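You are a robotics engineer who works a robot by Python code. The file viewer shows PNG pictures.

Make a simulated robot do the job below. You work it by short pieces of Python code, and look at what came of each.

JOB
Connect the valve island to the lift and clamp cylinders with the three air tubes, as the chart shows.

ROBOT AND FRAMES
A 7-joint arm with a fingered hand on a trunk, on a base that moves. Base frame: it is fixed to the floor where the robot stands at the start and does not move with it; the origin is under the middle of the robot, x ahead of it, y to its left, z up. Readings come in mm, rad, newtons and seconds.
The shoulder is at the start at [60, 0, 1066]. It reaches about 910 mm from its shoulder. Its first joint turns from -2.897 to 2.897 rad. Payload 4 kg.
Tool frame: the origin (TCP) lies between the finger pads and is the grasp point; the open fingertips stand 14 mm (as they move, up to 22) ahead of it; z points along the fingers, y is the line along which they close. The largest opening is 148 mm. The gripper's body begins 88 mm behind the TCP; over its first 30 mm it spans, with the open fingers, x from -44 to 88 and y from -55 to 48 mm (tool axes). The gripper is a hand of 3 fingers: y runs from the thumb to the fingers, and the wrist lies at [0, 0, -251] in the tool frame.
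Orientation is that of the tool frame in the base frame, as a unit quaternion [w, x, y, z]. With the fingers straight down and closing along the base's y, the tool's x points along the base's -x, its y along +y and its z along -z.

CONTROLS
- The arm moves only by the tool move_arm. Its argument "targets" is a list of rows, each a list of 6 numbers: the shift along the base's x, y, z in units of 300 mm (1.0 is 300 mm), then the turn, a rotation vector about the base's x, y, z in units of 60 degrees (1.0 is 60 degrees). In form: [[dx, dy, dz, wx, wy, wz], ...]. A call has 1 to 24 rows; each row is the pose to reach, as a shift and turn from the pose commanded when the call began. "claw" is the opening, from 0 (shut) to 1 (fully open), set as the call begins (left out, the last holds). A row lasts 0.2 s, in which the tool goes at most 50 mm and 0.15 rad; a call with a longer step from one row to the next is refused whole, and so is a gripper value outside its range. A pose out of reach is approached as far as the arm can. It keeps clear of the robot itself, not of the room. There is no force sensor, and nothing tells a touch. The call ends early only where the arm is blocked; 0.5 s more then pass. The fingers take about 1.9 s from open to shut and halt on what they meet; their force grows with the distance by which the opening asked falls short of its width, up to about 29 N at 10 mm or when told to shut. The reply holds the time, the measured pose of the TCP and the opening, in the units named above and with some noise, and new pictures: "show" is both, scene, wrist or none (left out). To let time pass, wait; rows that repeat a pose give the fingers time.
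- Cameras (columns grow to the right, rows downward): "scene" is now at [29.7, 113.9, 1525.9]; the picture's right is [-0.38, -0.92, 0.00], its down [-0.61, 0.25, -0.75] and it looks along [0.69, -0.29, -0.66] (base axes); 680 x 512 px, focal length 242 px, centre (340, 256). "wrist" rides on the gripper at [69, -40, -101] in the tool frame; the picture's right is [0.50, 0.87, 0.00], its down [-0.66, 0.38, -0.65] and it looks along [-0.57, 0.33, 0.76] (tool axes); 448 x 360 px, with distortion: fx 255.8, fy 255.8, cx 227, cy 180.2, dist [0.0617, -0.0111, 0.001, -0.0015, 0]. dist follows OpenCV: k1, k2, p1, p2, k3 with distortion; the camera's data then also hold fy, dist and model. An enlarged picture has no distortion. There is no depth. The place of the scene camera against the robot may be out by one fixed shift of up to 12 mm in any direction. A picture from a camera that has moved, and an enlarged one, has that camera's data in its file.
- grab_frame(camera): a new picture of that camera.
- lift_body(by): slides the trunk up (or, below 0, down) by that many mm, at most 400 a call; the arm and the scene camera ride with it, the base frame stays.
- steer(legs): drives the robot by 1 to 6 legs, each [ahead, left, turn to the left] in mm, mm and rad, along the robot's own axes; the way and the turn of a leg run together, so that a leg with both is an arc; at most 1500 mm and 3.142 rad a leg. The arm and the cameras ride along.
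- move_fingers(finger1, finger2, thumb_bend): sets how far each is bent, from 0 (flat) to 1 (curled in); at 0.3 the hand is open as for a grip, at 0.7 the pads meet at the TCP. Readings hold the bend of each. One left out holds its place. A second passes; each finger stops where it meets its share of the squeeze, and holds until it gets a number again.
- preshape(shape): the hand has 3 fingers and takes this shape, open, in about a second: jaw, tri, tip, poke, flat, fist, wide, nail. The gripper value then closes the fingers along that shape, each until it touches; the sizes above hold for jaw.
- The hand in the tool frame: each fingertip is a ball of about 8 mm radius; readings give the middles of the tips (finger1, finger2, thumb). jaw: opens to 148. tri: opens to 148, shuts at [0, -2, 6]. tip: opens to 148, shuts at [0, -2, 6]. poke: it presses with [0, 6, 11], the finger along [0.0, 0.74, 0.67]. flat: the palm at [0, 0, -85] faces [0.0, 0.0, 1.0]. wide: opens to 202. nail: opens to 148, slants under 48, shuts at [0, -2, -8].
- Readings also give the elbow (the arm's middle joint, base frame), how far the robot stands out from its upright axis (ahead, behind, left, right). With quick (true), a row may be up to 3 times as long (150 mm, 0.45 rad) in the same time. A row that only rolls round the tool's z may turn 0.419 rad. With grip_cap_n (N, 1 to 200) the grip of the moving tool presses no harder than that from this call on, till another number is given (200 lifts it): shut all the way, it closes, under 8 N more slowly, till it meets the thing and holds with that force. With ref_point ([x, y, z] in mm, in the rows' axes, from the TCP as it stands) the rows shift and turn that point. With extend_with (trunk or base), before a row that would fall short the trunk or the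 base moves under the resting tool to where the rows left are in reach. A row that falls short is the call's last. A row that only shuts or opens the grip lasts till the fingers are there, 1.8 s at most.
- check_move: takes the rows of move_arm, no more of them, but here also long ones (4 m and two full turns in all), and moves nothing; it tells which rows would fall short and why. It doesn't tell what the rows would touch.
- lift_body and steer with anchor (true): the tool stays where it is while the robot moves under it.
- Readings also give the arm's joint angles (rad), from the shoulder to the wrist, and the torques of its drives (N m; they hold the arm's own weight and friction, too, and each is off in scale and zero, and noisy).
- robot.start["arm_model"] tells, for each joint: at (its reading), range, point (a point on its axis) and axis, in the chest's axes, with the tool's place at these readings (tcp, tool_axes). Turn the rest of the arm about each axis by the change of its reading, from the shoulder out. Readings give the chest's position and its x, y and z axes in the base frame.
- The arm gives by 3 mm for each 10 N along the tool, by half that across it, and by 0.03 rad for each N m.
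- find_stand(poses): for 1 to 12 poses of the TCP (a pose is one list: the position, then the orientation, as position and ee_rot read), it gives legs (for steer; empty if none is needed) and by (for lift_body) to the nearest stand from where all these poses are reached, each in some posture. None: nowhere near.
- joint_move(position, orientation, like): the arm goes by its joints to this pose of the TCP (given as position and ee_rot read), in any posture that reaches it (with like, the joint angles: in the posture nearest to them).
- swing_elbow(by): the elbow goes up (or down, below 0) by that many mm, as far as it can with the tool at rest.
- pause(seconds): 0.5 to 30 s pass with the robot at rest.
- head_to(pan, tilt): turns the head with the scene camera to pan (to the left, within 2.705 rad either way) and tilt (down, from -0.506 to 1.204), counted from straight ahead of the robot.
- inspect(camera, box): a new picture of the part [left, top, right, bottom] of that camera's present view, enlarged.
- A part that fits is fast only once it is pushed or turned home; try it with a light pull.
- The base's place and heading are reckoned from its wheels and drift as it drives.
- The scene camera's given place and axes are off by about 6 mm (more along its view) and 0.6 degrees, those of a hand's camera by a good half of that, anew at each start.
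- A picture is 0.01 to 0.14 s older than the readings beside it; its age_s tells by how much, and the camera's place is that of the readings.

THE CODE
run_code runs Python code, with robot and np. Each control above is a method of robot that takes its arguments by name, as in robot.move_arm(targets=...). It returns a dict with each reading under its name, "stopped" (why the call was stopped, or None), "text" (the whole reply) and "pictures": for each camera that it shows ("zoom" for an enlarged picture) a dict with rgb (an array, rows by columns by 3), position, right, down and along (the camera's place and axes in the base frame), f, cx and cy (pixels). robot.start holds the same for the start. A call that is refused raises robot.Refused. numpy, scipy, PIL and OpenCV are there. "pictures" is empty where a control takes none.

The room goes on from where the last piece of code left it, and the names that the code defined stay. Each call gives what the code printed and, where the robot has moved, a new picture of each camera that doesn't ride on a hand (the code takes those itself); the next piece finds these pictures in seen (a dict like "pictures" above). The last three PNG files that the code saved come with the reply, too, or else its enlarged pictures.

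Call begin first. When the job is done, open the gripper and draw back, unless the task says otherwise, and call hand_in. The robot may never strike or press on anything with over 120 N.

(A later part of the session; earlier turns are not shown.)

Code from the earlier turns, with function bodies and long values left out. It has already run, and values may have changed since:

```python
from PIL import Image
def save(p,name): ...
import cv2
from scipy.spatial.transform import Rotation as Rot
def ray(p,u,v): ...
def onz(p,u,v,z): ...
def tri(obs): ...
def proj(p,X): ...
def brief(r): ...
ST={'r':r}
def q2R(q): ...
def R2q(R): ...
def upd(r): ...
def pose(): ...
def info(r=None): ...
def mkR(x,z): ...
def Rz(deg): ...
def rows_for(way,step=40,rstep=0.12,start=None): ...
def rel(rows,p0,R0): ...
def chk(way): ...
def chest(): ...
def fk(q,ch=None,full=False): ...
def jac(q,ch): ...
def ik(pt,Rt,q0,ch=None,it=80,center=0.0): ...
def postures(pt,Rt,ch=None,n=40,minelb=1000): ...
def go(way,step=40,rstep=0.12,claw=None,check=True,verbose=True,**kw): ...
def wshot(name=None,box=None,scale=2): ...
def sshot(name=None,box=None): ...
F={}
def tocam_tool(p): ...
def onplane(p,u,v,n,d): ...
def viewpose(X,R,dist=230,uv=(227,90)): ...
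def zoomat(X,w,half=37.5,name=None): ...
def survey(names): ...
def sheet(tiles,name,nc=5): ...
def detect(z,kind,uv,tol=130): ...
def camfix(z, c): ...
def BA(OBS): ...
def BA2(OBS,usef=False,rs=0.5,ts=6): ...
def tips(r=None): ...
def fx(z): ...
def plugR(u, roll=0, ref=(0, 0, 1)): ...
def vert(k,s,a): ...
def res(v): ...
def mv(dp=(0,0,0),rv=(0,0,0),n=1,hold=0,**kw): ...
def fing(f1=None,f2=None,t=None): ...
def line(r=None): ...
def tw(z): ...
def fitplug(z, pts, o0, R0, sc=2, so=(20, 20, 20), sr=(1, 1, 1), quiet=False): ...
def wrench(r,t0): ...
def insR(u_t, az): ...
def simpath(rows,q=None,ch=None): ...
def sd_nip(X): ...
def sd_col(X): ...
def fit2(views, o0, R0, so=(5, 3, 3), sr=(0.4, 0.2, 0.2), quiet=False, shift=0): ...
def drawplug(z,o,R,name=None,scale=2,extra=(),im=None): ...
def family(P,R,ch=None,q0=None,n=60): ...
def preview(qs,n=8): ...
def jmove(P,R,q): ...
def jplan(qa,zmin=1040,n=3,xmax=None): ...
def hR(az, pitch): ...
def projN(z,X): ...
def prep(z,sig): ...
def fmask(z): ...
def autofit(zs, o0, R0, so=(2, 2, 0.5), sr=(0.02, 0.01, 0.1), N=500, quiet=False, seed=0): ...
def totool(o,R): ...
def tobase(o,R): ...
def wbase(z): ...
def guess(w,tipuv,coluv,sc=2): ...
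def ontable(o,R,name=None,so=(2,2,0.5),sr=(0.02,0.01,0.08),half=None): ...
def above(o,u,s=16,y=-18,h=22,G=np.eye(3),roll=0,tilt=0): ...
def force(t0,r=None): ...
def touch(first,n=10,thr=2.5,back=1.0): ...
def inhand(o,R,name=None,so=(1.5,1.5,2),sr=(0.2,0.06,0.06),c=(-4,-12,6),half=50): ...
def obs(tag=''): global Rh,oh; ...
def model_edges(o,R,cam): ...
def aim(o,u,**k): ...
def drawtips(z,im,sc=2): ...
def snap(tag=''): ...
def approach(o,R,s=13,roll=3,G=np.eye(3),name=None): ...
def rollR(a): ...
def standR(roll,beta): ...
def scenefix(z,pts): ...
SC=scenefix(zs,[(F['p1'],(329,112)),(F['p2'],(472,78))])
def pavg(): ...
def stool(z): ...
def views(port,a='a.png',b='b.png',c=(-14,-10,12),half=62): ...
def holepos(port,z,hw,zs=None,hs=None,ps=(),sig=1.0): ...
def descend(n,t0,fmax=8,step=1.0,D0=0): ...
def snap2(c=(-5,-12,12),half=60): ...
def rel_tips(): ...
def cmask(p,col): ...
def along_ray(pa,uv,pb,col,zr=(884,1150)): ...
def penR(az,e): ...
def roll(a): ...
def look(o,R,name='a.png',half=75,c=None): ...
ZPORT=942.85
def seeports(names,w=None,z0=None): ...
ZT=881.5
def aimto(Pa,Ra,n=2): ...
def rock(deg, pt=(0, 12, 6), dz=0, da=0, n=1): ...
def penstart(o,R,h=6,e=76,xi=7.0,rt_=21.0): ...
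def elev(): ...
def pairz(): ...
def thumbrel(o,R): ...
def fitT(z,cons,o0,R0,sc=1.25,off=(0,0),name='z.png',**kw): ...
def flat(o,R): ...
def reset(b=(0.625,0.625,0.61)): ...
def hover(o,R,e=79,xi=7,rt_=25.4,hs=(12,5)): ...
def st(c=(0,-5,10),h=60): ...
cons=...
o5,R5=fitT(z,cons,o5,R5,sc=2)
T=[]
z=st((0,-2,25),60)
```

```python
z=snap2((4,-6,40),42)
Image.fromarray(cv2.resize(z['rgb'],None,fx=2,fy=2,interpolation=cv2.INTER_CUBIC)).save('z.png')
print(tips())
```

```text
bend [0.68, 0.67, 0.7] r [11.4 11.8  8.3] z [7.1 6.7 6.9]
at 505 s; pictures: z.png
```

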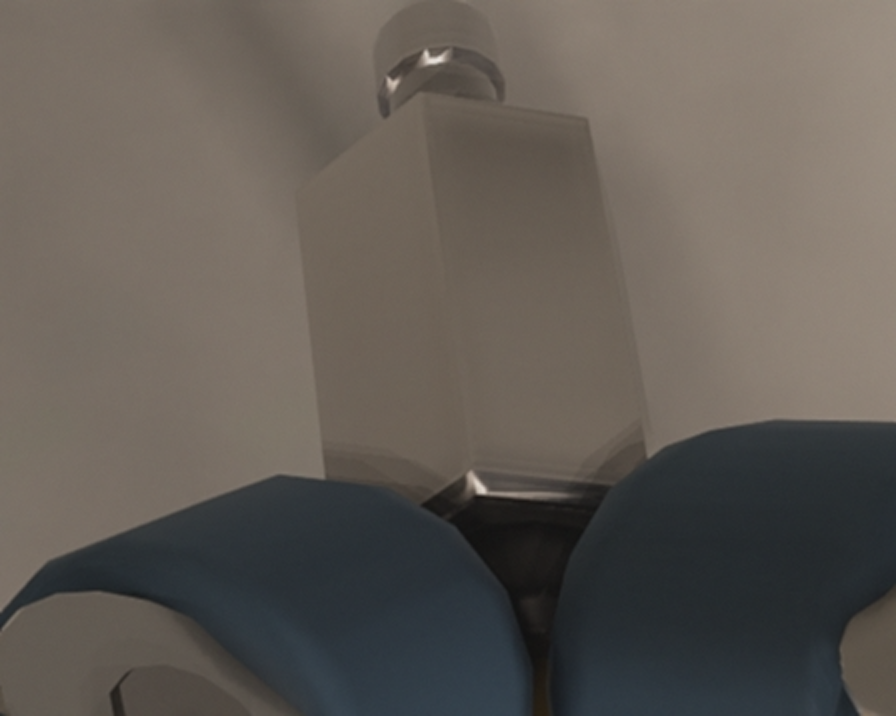

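```python
R6=R5@Rot.from_rotvec([0.4,0,0]).as_matrix();o6=o5+[5,-4,2]
cons=[('v',0,0,(422,94)),('v',1,0,(298,190)),('v',5,0,(588,118)),('v',0,1,(472,476)),('r',1,(325,470)),('r',5,(646,440)),('n',(373,60)),('n',(497,55)),('n',(432,-1)),('ax',31.7,(538,668))]
o6,R6=fitT(z,cons,o6,R6,sc=2,sr=(0.6,0.4,0.4))
print(R6[:,0]*(7-o6[2])/R6[2,0]+o6)
```

```text
o [10.53 -9.25 42.82] u [-0.246, 0.273, -0.93] n [-0.71 -0.71 -0.02] tip [ 13.72 -12.8   54.91] sd [0.59 0.36 1.61] [1.11 0.29 0.7 ] shift [0. 0. 0.] 
 res [-0.5 -0.6  0.4  0.2 -1.4 -0.5  1.  -1.4  2.5 -0.9 -0.6 -0.8  0.5 -1.4  3.2]
base [718.24 -62.91 926.68] [-0.12 -0.35  0.93] [-0.92  0.39  0.03] tip [719.77 -58.37 914.59]
  tip [9.9 5.7 7.1] in plug [37.46  2.94 -9.37]
  tip [-10.    6.2   6.7] in plug [ 42.86 -10.45   4.34]
  tip [-0.2 -8.3  6.9] in plug [36.3   5.44  7.67]
[1.07 1.27 7.  ]
at 505 s; pictures: z.png
```

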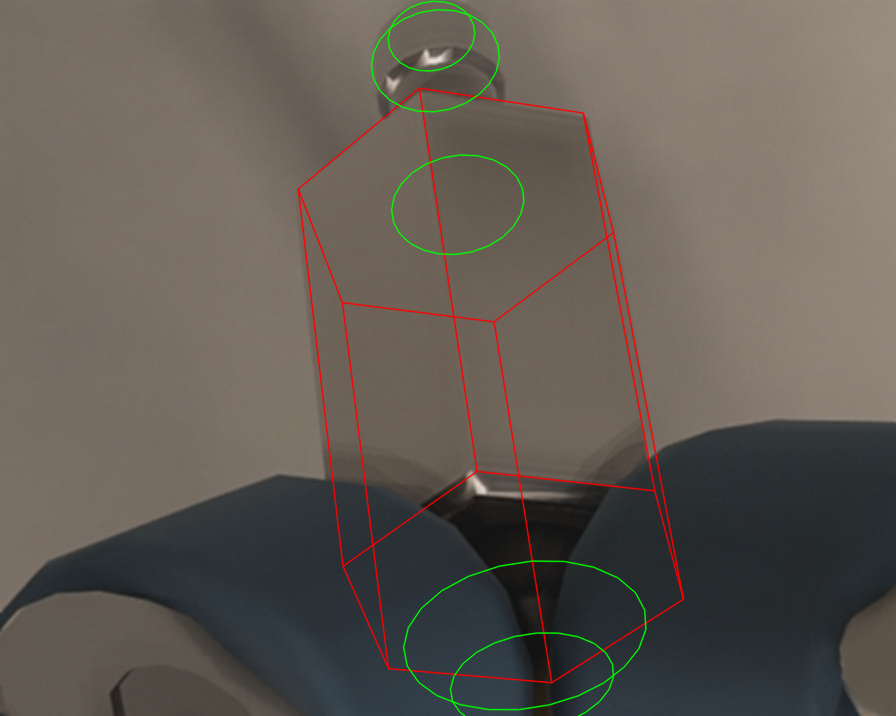

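```python
def turn(rv,pt=(0,0,7),dp=(0,0,0),n=1,**kw):
    P,Rt=pose();rv=np.array(rv,float);c=Rt@np.array(pt,float);dp=np.array(dp,float)
    n=max(n,int(np.ceil(np.linalg.norm(rv)/0.1)),int(np.ceil(np.linalg.norm(dp)/35)));rows=[]
    for i in range(1,n+1):
        Ri=Rot.from_rotvec(rv*i/n).as_matrix();rows.append(list(map(float,np.r_[(c-Ri@c+dp*i/n)/300,rv*i/n/(np.pi/3)])))
    r=upd(robot.move_arm(targets=rows,**kw))
    if r['stopped']:print('STOPPED',r['stopped'])
    return r
def rvto(u,v):
    u=np.array(u,float)/np.linalg.norm(u);v=np.array(v,float)/np.linalg.norm(v);c=np.cross(u,v);s=np.linalg.norm(c)
    return c/s*np.arctan2(s,u@v) if s>1e-9 else np.zeros(3)
ob,Rb=tobase(o6,R6)
T=[]
turn(rvto(pose()[1][:,2],-Rb[:,0])*1.2,dp=(0,0,-24),n=6);z=snap2((0,-2,28),60);print(tips(),pose()[0])
sheet(T,'a.png',2)
w=wshot('w.png')
```

```text
bend [0.68, 0.68, 0.7] r [11.4 11.8  8.3] z [7.1 6.7 6.2] [712.5 -79.3 945.4]
at 507 s; pictures: scene, a.png, w.png
```

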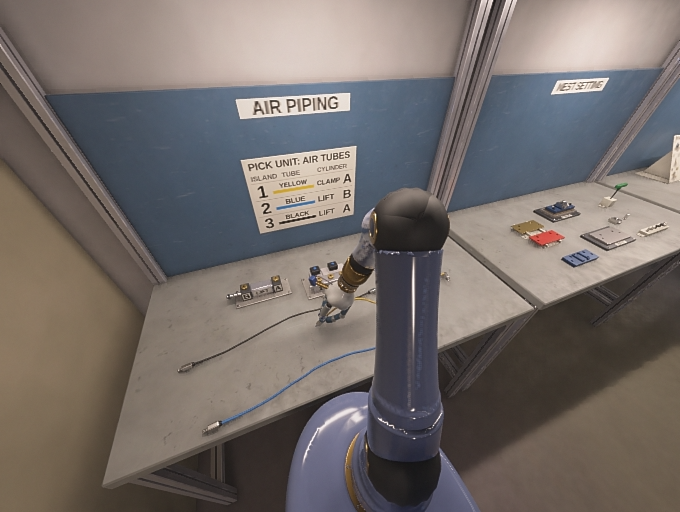

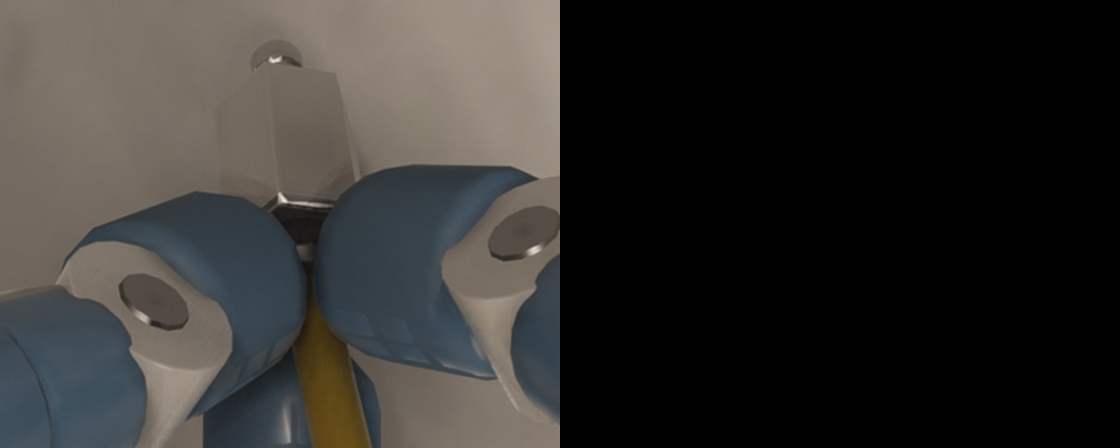

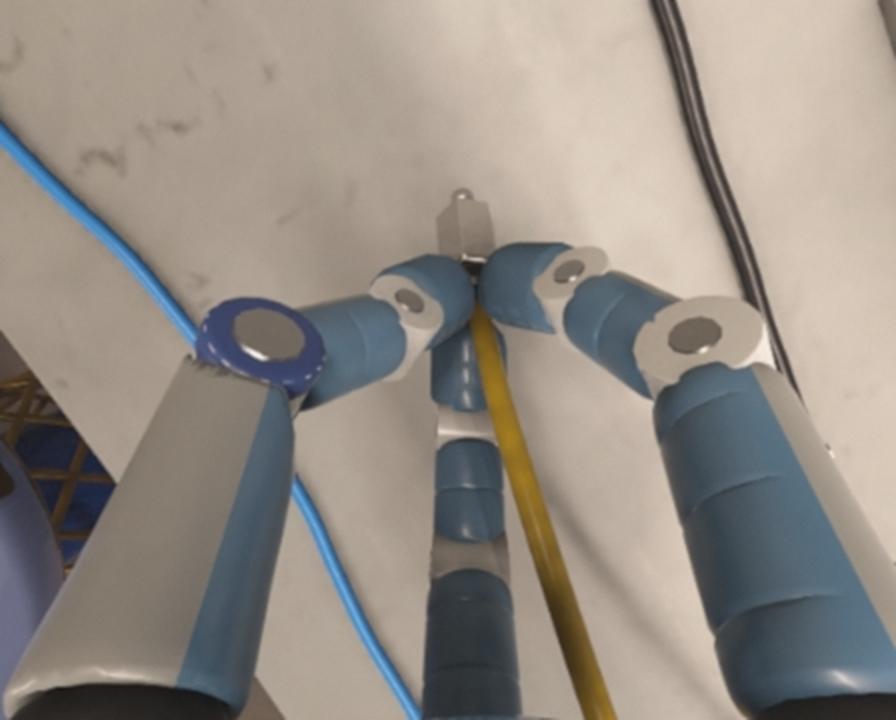

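```python
cons=[('v',0,0,(267,65)),('v',1,0,(216,107)),('v',5,0,(337,72)),('v',0,1,(280,196)),('r',1,(222,190)),('r',5,(352,170)),('n',(250,62)),('n',(302,60)),('n',(276,39))]
R7=Rot.from_rotvec(rvto(R6[:,0],[-.15,.15,-1])).as_matrix()@R6;o7=np.array([1,1.5,7])-R7[:,0]*39
o7,R7=fitT(z,cons,o7,R7,name=None,so=(3,3,2),sr=(0.3,0.2,0.2))
print(R7[:,0]*(7-o7[2])/R7[2,0]+o7)
ob,Rb=tobase(o7,R7);tip=ob-13*Rb[:,0]
mv([0,0,ZT+4.5-tip[2]],n=3)
T=[];snap2((0,-2,28),60);t0=np.array(ST['r']['joint torques'])
mv(n=1,claw=0,grip_cap_n=10);upd(robot.pause(seconds=1));z=snap2((0,-2,28),60);print(tips(),ST['r']['opening'],force(t0))
sheet(T,'a.png',2)
w=wshot('w.png')
```

```text
o [ 5.35 -4.51 44.49] u [-0.126, 0.158, -0.979] n [-0.72 -0.69 -0.02] tip [ 6.99 -6.56 57.22] sd [0.61 0.37 1.52] [1.63 0.49 0.71] shift [0. 0. 0.] 
 res [-0.6 -1.3  0.1 -0.1 -1.   0.7  0.6  0.2  0.2 -0.3 -0.  -0.7  0.3]
base [721.94 -55.46 908.38] [-0.19 -0.58  0.79] [-0.93  0.36  0.04] tip [724.42 -47.95 898.06]
  tip [9.9 5.7 7.1] in plug [37.66  3.44 -9.63]
  tip [-10.    6.2   6.7] in plug [ 40.63 -10.41   4.35]
  tip [-0.3 -8.3  6.2] in plug [37.61  6.5   7.44]
[0.54 1.53 7.  ]
bend [0.68, 0.67, 0.7] r [8.9 9.4 6.6] z [7.8 8.5 8.1] 0.2 [ 0.44  0.05 -0.31]
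at 510 s; pictures: scene, a.png, w.png
```

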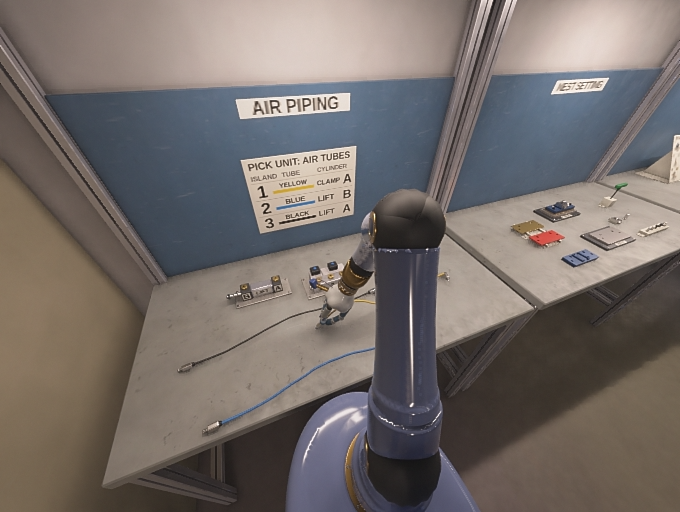

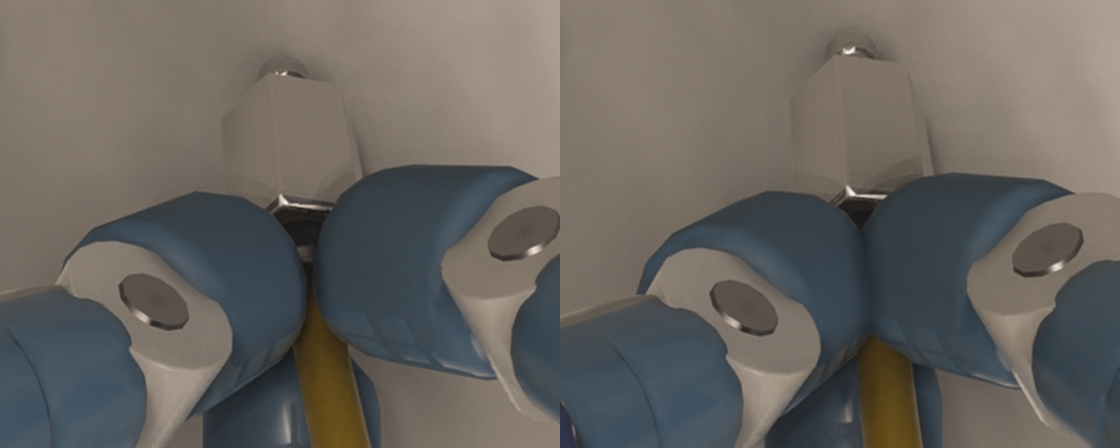

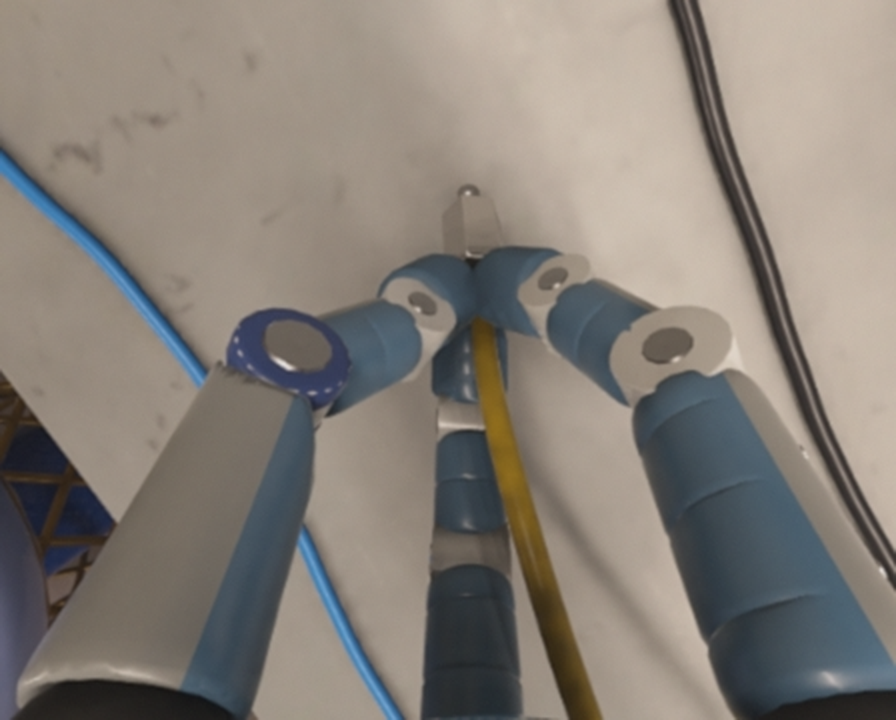

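```python
P,Rh=pose();az=np.degrees(np.arctan2(-Rh[1,1],-Rh[0,1]))
ob,Rb=tobase(o7,R7)
turn(rvto(Rb[:,0],[0,0,1]),dp=(0,0,25),n=8);info();print(tips())
z=snap2((6,-5,42),37.5)
Image.fromarray(cv2.resize(z['rgb'],None,fx=2,fy=2,interpolation=cv2.INTER_CUBIC)).save('z.png')
w=wshot('w.png')
```

```text
t 512.2 pos [713.6, -73.9, 958.5] x [0.925, 0.361, -0.123] z [-0.053, -0.197, -0.979] open 0.2 stop None
  J [-0.349, 0.419, -0.302, 2.025, -0.112, 0.766, 1.239] elbow [491.5, 10.5, 1423.0] base [259.7, -17.8, -0.103] chestz 1130.1
bend [0.68, 0.67, 0.7] r [ 8.9 11.3  6.6] z [7.8 8.8 8.1]
at 513 s; pictures: scene, z.png, w.png
```

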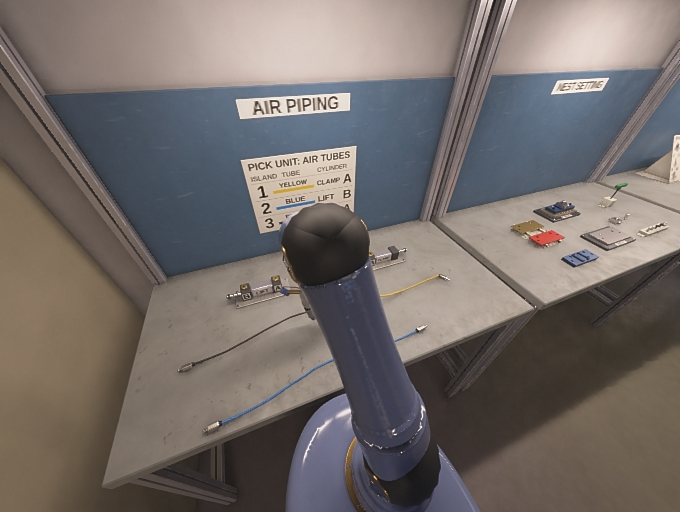

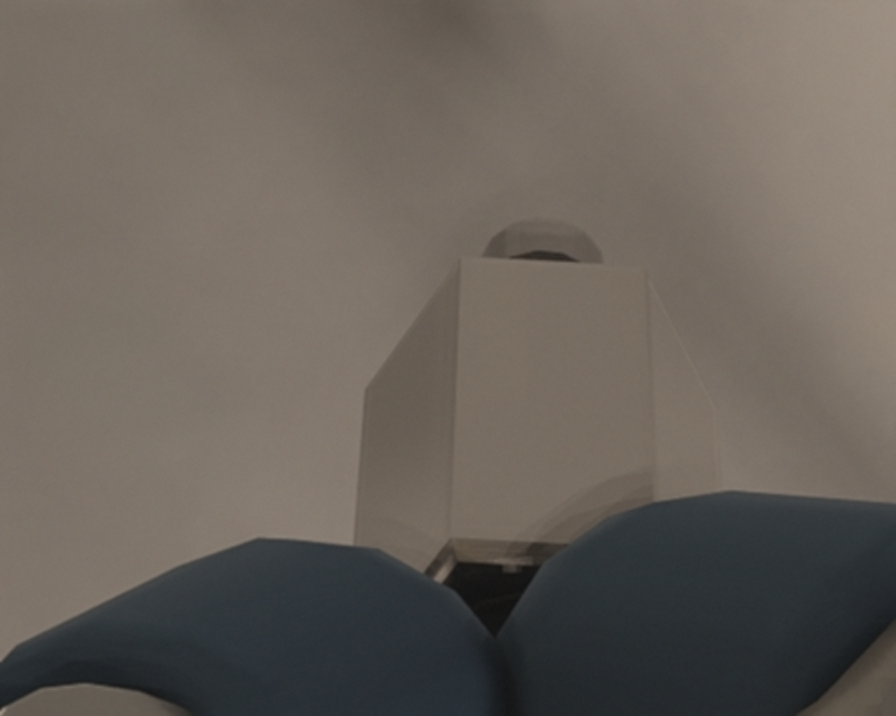

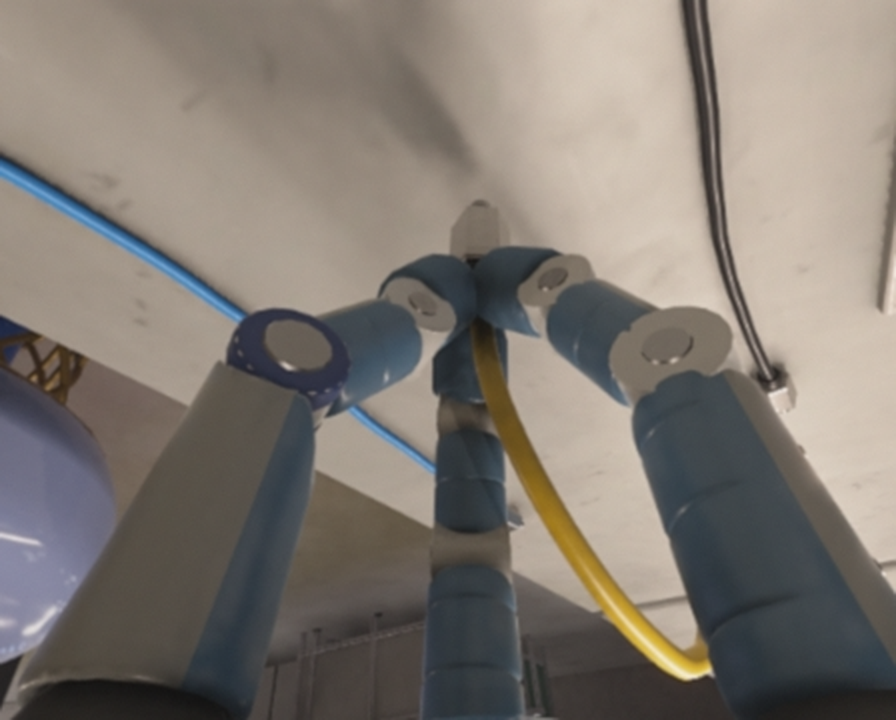

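```python
cons=[('v',0,0,(461,258)),('v',1,0,(365,389)),('v',5,0,(648,267)),('v',4,0,(717,412)),('v',0,1,(451,540)),('r',1,(355,540)),('r',5,(655,495)),('r',4,(721,485)),('n',(484,254)),('n',(603,260)),('n',(543,217))]
R8=Rot.from_rotvec(rvto(R7[:,0],[-.1,0,-1])).as_matrix()@R7;o8=np.array([0,2,7])-R8[:,0]*39
o8,R8=fitT(z,cons,o8,R8,sc=2,so=(3,3,2),sr=(0.3,0.2,0.2))
print(R8[:,0]*(7-o8[2])/R8[2,0]+o8)
```

```text
o [ 5.38  0.86 44.59] u [-0.075, 0.006, -0.997] n [-0.84 -0.54  0.06] tip [ 6.35  0.78 57.55] sd [0.41 0.31 1.06] [0.7  0.34 0.43] shift [0. 0. 0.] 
 res [ 0.7 -0.7  0.4 -0.2 -0.7 -0.2 -0.3 -0.4  0.3  0.4 -0.2 -0.1 -0.1 -0.4 -0.5  1.5]
base [716.53 -81.51 914.32] [-0.01  0.16  0.99] [-0.98  0.18 -0.04] tip [716.71 -83.64 901.5 ]
  tip [7.7 4.5 7.8] in plug [36.54 -0.14 -6.11]
  tip [-9.9  5.4  8.8] in plug [ 36.86 -10.46   8.2 ]
  tip [ 0.9 -6.6  8.1] in plug [36.68  5.49  5.63]
[2.57 1.07 7.  ]
at 513 s; pictures: z.png
```

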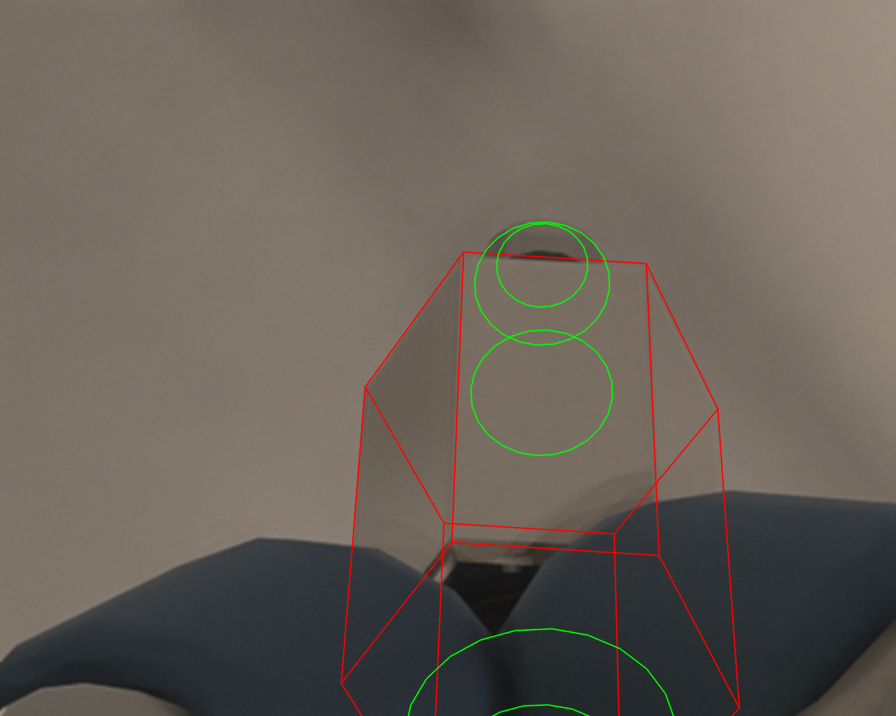

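```python
print(F)
Rv=penR(112,90)
P,_=pose()
go([(P+[0,0,75],Rv),(np.array([F['p1'][0],F['p1'][1],ZPORT+57.5+32])-Rv@[6,0,0],Rv)],step=25,rstep=0.08)
upd(robot.pause(seconds=0.5))
w=wshot('w.png')
```

```text
{'p3': array([ 860.55, -220.84,  942.85]), 'p2': array([ 866.5 , -175.09,  942.85]), 'btn3': array([ 908.04, -204.81,  955.66]), 'liftA': array([939.5 ,   9.18, 945.29]), 'scrFR': array([ 823.26, -260.07,  887.65]), 'p1': array([ 872.45, -129.34,  942.85]), 'btn1': array([ 917.18, -134.24,  955.59]), 'clampA': array([ 892.87, -366.02,  944.  ]), 'liftB': array([951.46, 116.52, 944.  ])}
t 515.0 pos [867.4, -131.3, 1031.6] x [0.926, 0.377, -0.002] z [-0.002, -0.0, -1.0] open 0.2 stop None
  J [-0.044, 0.7, -0.237, 1.251, 0.162, 1.213, 0.888] elbow [566.7, -46.4, 1362.3] base [259.7, -17.8, -0.103] chestz 1130.1
at 516 s; pictures: scene, w.png
```

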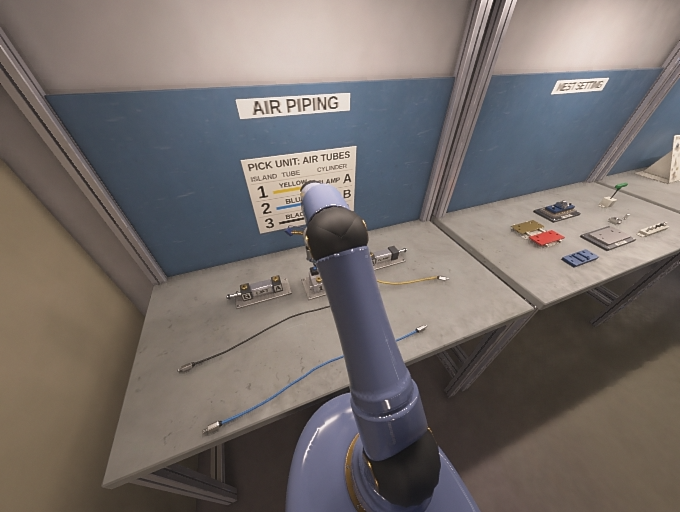

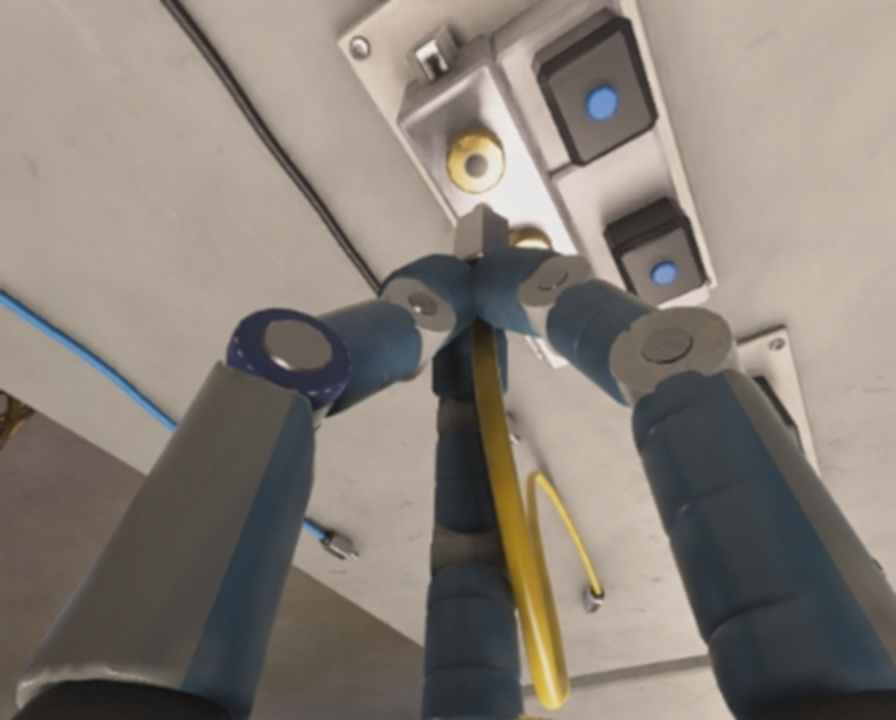

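```python
out=seeports(['p1'])
z=snap2((4,1,46),37.5)
Image.fromarray(cv2.resize(z['rgb'],None,fx=2,fy=2,interpolation=cv2.INTER_CUBIC)).save('z.png')
for k in range(6):
    print(k,[(proj(z,o8+R8@vert(k,s,8.85))*2).round(0) for s in (0.55,25.45)])
print(tips())
```

```text
p1 [ 873.4  -127.09  942.85] [0.95 2.25 0.  ]
0 [array([383., 206.]), array([372., 493.])]
1 [array([286., 339.]), array([263., 632.])]
2 [array([364., 474.]), array([351., 772.])]
3 [array([533., 485.]), array([540., 784.])]
4 [array([635., 361.]), array([656., 656.])]
5 [array([564., 217.]), array([577., 506.])]
bend [0.68, 0.67, 0.7] r [ 8.9 10.   6.6] z [7.8 9.  8.1]
at 516 s; pictures: z.png
```

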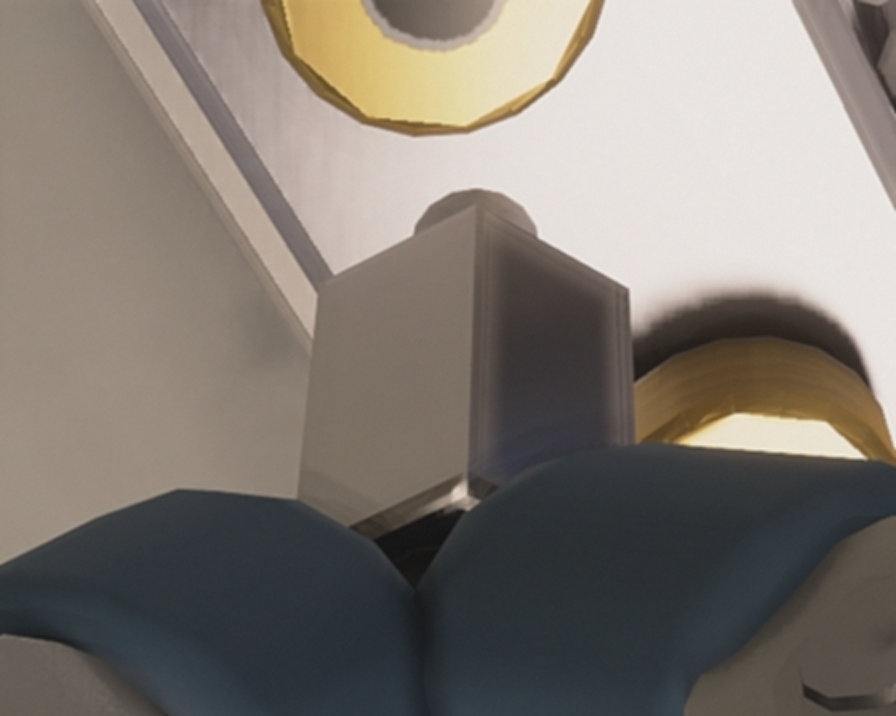

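```python
def fitH(z,cons,o0,R0,sc=2,off=(0,0),name='z.png',so=(3,3,2),sr=(0.4,0.15,0.15),verbose=True):
    # in-hand fit; vertex numbers may be off by any roll: the roll is first set from the first vertex
    cons=[c[:-1]+((c[-1][0]-off[0],c[-1][1]-off[1]),) for c in cons];vs=[c for c in cons if c[0]=='v']
    best=None
    for ro in np.radians(np.arange(0,360,5)):
        Rr=R0@Rot.from_rotvec([ro,0,0]).as_matrix()
        d=np.array([proj(z,o0+Rr@vert(c[1],0.55+c[2]*24.9,8.85))*sc-c[-1] for c in vs]);e=((d-d.mean(0))**2).sum()+0.2*(d.mean(0)**2).sum()*len(d)
        if best is None or e<best[0]: best=(e,Rr)
    o_,R_=fit2([(z,sc,cons)],o0,best[1],so=so,sr=sr,quiet=not verbose)
    ob,Rb=tobase(o_,R_);print('base o',ob,'u',Rb[:,0].round(3).tolist(),'tip',ob-13*Rb[:,0],' root in tool',o_+31.7*R_[:,0])
    if name: drawplug(z,o_,R_,name)
    return o_,R_
cons=[('v',0,0,(478,203)),('v',1,0,(318,290)),('v',5,0,(628,287)),('v',0,1,(470,480)),('r',1,(300,490)),('r',5,(635,440)),('n',(415,230)),('n',(537,232)),('n',(476,188))]
oh,Rh=fitH(z,cons,o8,R8)
```

```text
o [ 4.98  1.79 44.58] u [-0.064, -0.015, -0.998] n [-0.52 -0.85  0.05] tip [ 5.82  1.98 57.55] sd [0.46 0.33 1.19] [1.03 0.32 0.45] shift [0. 0. 0.] 
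 res [-0.7  0.1  0.4 -0.9  0.1 -0.1 -0.3  0.2  0.2  0.3 -0.7 -0.5  1. ]
base o [ 872.69 -131.08  986.92] u [-0.065, -0.011, 0.998] tip [ 873.53 -130.94  973.95]  root in tool [ 2.94  1.33 12.95]
at 516 s; pictures: z.png
```

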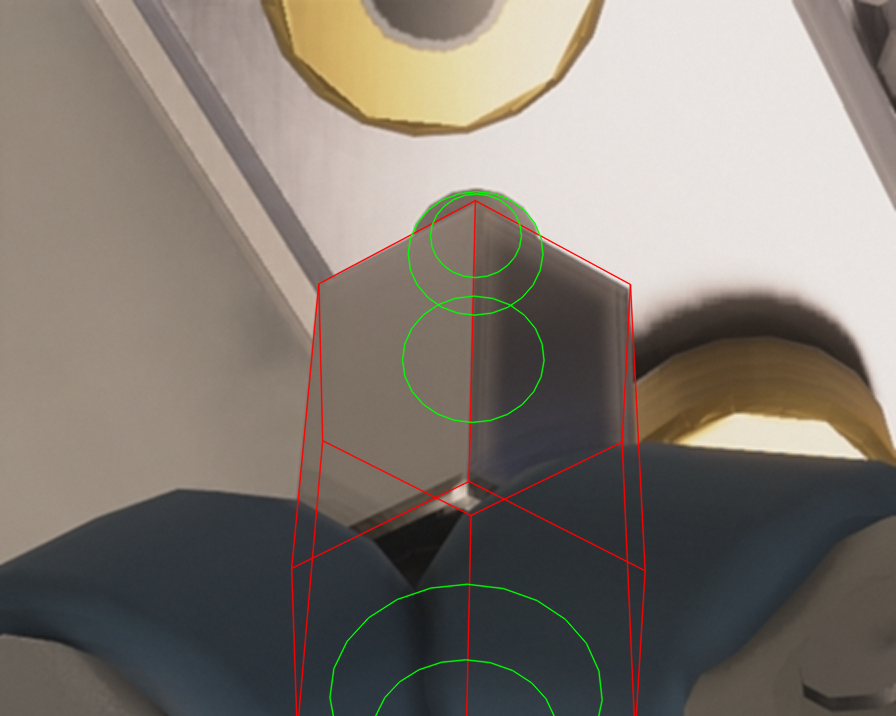

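```python
P,Rt=pose();vd=(oh-13*Rh[:,0])-np.array([69,-40,-101.]);vd/=np.linalg.norm(vd)
tipT=oh-13*Rh[:,0]+vd*3.5;print(tipT)
port=out['p1'][0]
d=port+[0,0,12]-(P+Rt@tipT);print(d);mv(d,n=4)
upd(robot.swing_elbow(by=-60));info()
sc=robot.grab_frame(camera='scene')['pictures']['scene'];print(proj(sc,port))
```

```text
[ 4.56  2.82 60.71]
[  0.71   5.1  -15.94]
t 518.5 pos [867.3, -128.0, 1015.3] x [0.926, 0.377, 0.002] z [0.002, 0.0, -1.0] open 0.2 stop None
  J [-0.49, 0.99, -1.134, 1.281, 0.88, 1.389, 0.49] elbow [601.3, 55.0, 1306.3] base [259.7, -17.8, -0.103] chestz 1131.4
[319.2  278.21]
at 518 s; pictures: scene
```

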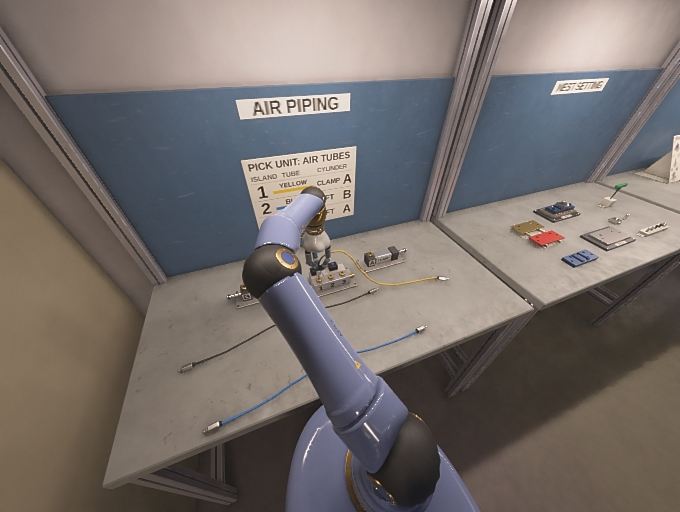

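```python
def sz(X,h=16,name=None):
    S=robot.grab_frame(camera='scene')['pictures']['scene'];uu=proj(camfix(S,SC),np.array(X,float));return sshot(name,[uu[0]-h,uu[1]-h*0.753,uu[0]+h,uu[1]+h*0.753])
zs=sz(port+[0,0,18],18,'b.png');print(zs['rgb'].shape,zs['f'])
z=snap2((2,3,56),37.5)
Image.fromarray(cv2.resize(z['rgb'],None,fx=2,fy=2,interpolation=cv2.INTER_CUBIC)).save('z.png')
print(pose()[0],pavg()[0])
```

```text
(512, 680, 3) 3867.3
[ 867.3 -128.  1015.3] [ 867.35 -128.12 1015.93]
at 518 s; pictures: b.png, z.png
```

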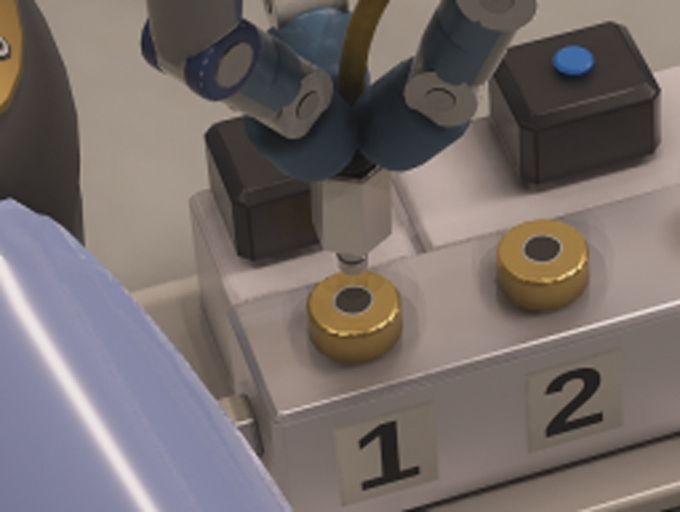

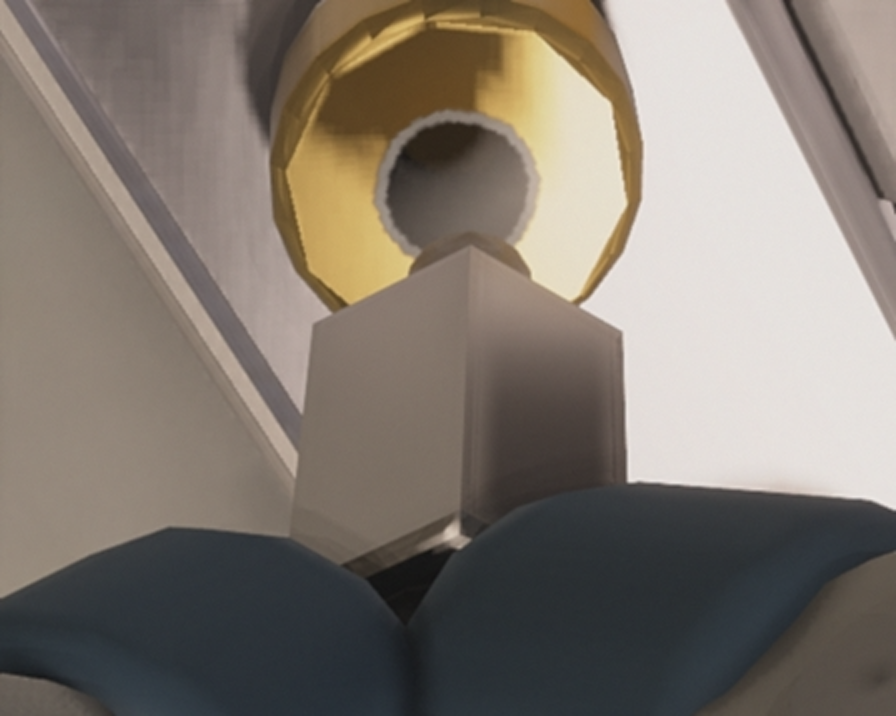

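```python
def reltri(port,views):
    # views: (camera in base frame, hole uv, tip uv); each camera is shifted so that its ray meets the hole
    obs=[]
    for z,hu,tu in views:
        q=dict(z);c,d=ray(z,*hu);q['position']=c+(port-(c+d*((port-c)@d)));obs.append((q,*tu))
    X,r=tri(obs);print('tip - hole',X-port,'miss',r);return X-port
def zb(z):
    P,Rt=z['tcp'];q=dict(z);q['position']=P+Rt@z['position']
    for k in('right','down','along'):q[k]=Rt@z[k]
    return q
dd=reltri(port,[(zb(z),(457/2,187/2),(470/2,274/2)),(camfix(zs,SC),(353,300),(353,268))])
P,Rt=pose();pw=onz(zb(z),457/2,187/2,ZPORT);print(pw,'tip in tool',Rt.T@(pw+dd-P))
```

```text
tip - hole [-0.02 -0.65 10.26] miss [0.01 0.01]
[ 872.5  -128.85  942.85] tip in tool [ 4.11  3.31 62.2 ]
at 518 s; pictures: none, as the robot has not moved
```

```python
port=pw.copy();tipT=np.array([4.11,3.31,62.2])
def both(c=(1,3,40),h=50,hs=20):
    z=snap2(c,h);zs=sz(port+[0,0,20],hs);T.append(zs['rgb']);return z,zs
def rep():
    P,Rt=pavg();print('tip-port',(P+Rt@tipT-port).round(1),'F',force(t0).round(1),tips())
T=[]
mv([0,0.6,-6],n=3);t0=np.array(ST['r']['joint torques']);rep()
mv([0,0,-4],n=2);rep();both()
mv([0,0,-4],n=3);rep();both()
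sheet(T,'a.png',2)
```

```text
tip-port [-0.5 -0.5  5.3] F [-0. -0. -0.] bend [0.68, 0.67, 0.7] r [ 8.9 10.   6.6] z [7.8 9.  8.1]
tip-port [-0.2 -0.6  1.5] F [ 0.6 -0.   0.4] bend [0.68, 0.67, 0.7] r [ 8.9 10.   6.6] z [7.8 9.  8.1]
tip-port [-0.3  0.5 -1.4] F [ 0.7 -0.2 -0.1] bend [0.68, 0.67, 0.7] r [ 8.9 10.   6.6] z [7.8 9.  8.1]
at 521 s; pictures: scene, a.png
```

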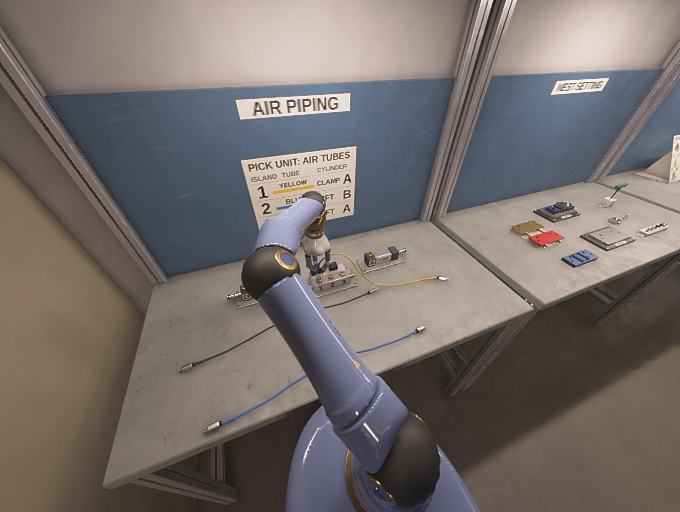

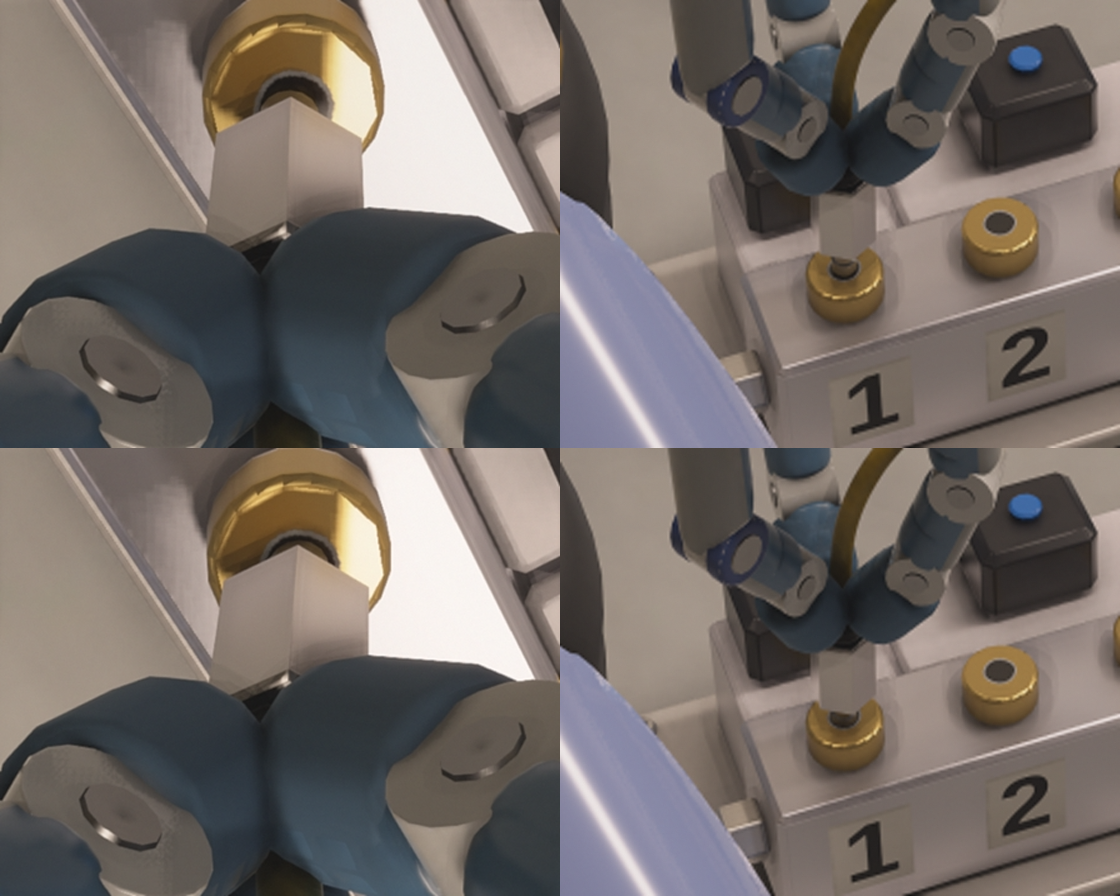

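```python
T=[]
mv([0,0,-2.5],n=2);rep()
Rt=pose()[1];mv(Rt[:,0]*3.3+[0,0,-0.5],n=2);tipT=np.array([0.8,3.3,62.2]);rep();both()
for i in range(2):
    mv([0,0,-2],n=2);rep()
both()
sheet(T,'a.png',2)
```

```text
tip-port [-0.7 -0.4 -3.7] F [ 0.8 -0.1  2.6] bend [0.68, 0.67, 0.7] r [ 8.9 10.   6.6] z [7.8 9.  8.1]
tip-port [-0.2 -0.8 -4.5] F [ 0.6 -0.1  3.9] bend [0.68, 0.67, 0.7] r [ 8.9 10.   6.6] z [7.8 9.  8.1]
tip-port [ 0.4  0.5 -7.2] F [ 1.  -0.2  2.8] bend [0.68, 0.67, 0.7] r [ 8.9 10.   6.6] z [7.8 9.  8.1]
tip-port [ 0.2  0.1 -7.4] F [ 0.1 -0.4  5.2] bend [0.68, 0.67, 0.7] r [ 8.9 10.   6.6] z [7.8 9.  8.1]
at 524 s; pictures: scene, a.png
```

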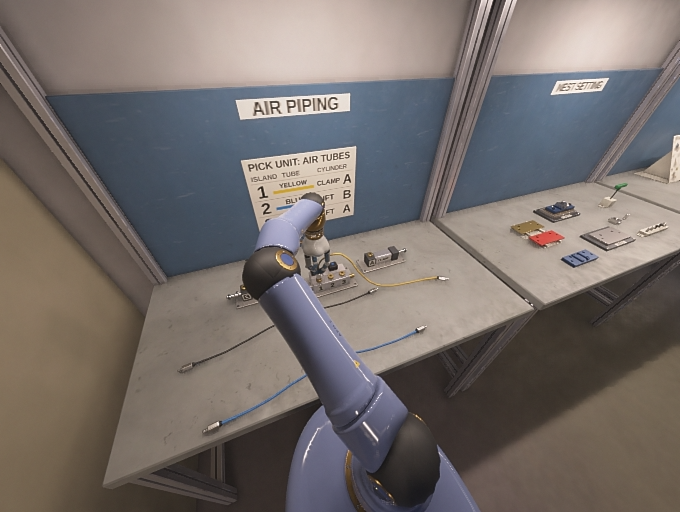

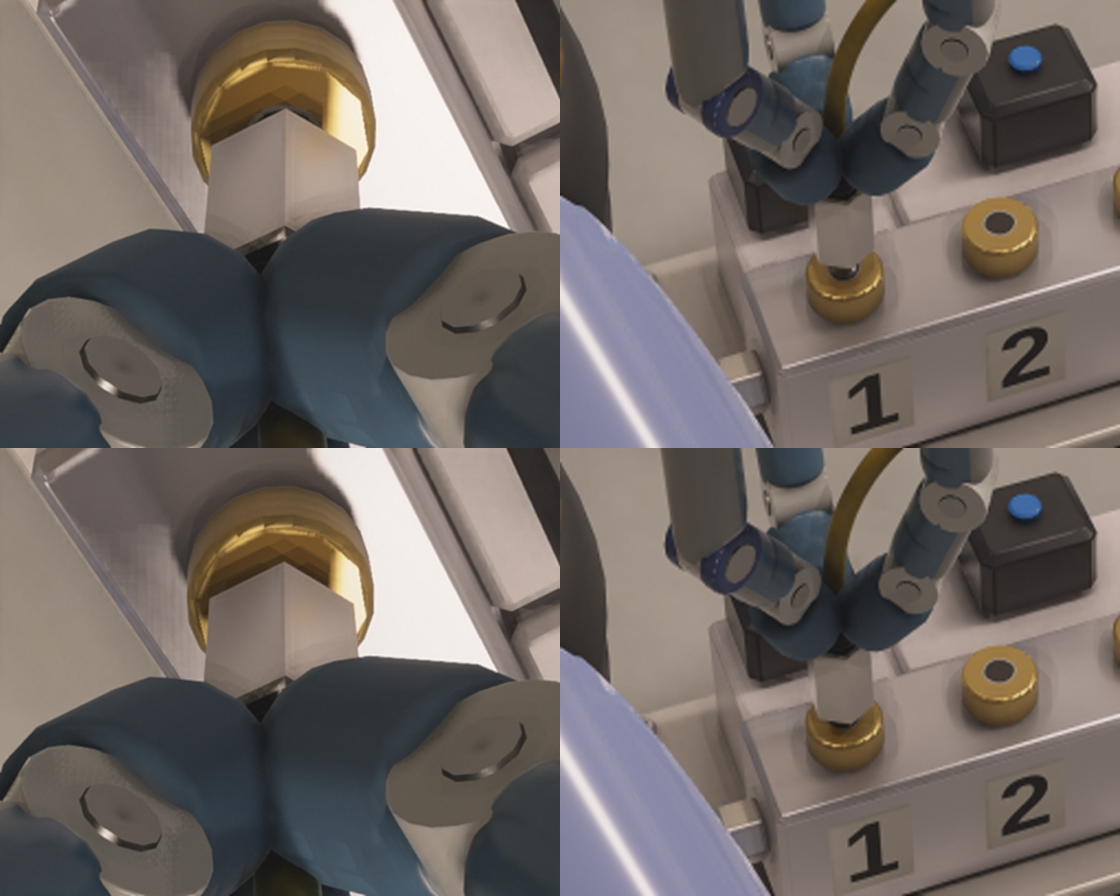

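```python
T=[]
for i in range(4):
    mv([0,0,-2],n=2);rep()
    if i%2: both()
    if force(t0)[2]>15: break
if len(T)==0 or i%2==0: both()
sheet(T,'a.png',2)
```

```text
tip-port [-0.6 -0.6 -8.2] F [0.6 0.3 7.7] bend [0.69, 0.67, 0.7] r [ 8.9 10.   6.6] z [7.8 9.  8.1]
tip-port [ 0.9 -0.4 -9.2] F [ 0.9 -0.1 10.9] bend [0.69, 0.67, 0.7] r [ 8.9 10.   6.6] z [7.8 9.  8.1]
tip-port [ 0.8 -0.2 -9.8] F [ 1.   0.1 12.9] bend [0.69, 0.67, 0.7] r [ 8.9 10.   6.6] z [7.8 9.  8.1]
tip-port [  0.5   0.1 -14.2] F [1.1 0.2 9.9] bend [0.69, 0.67, 0.7] r [ 7.9 10.   6.6] z [7.7 9.  8.1]
at 526 s; pictures: scene, a.png
```

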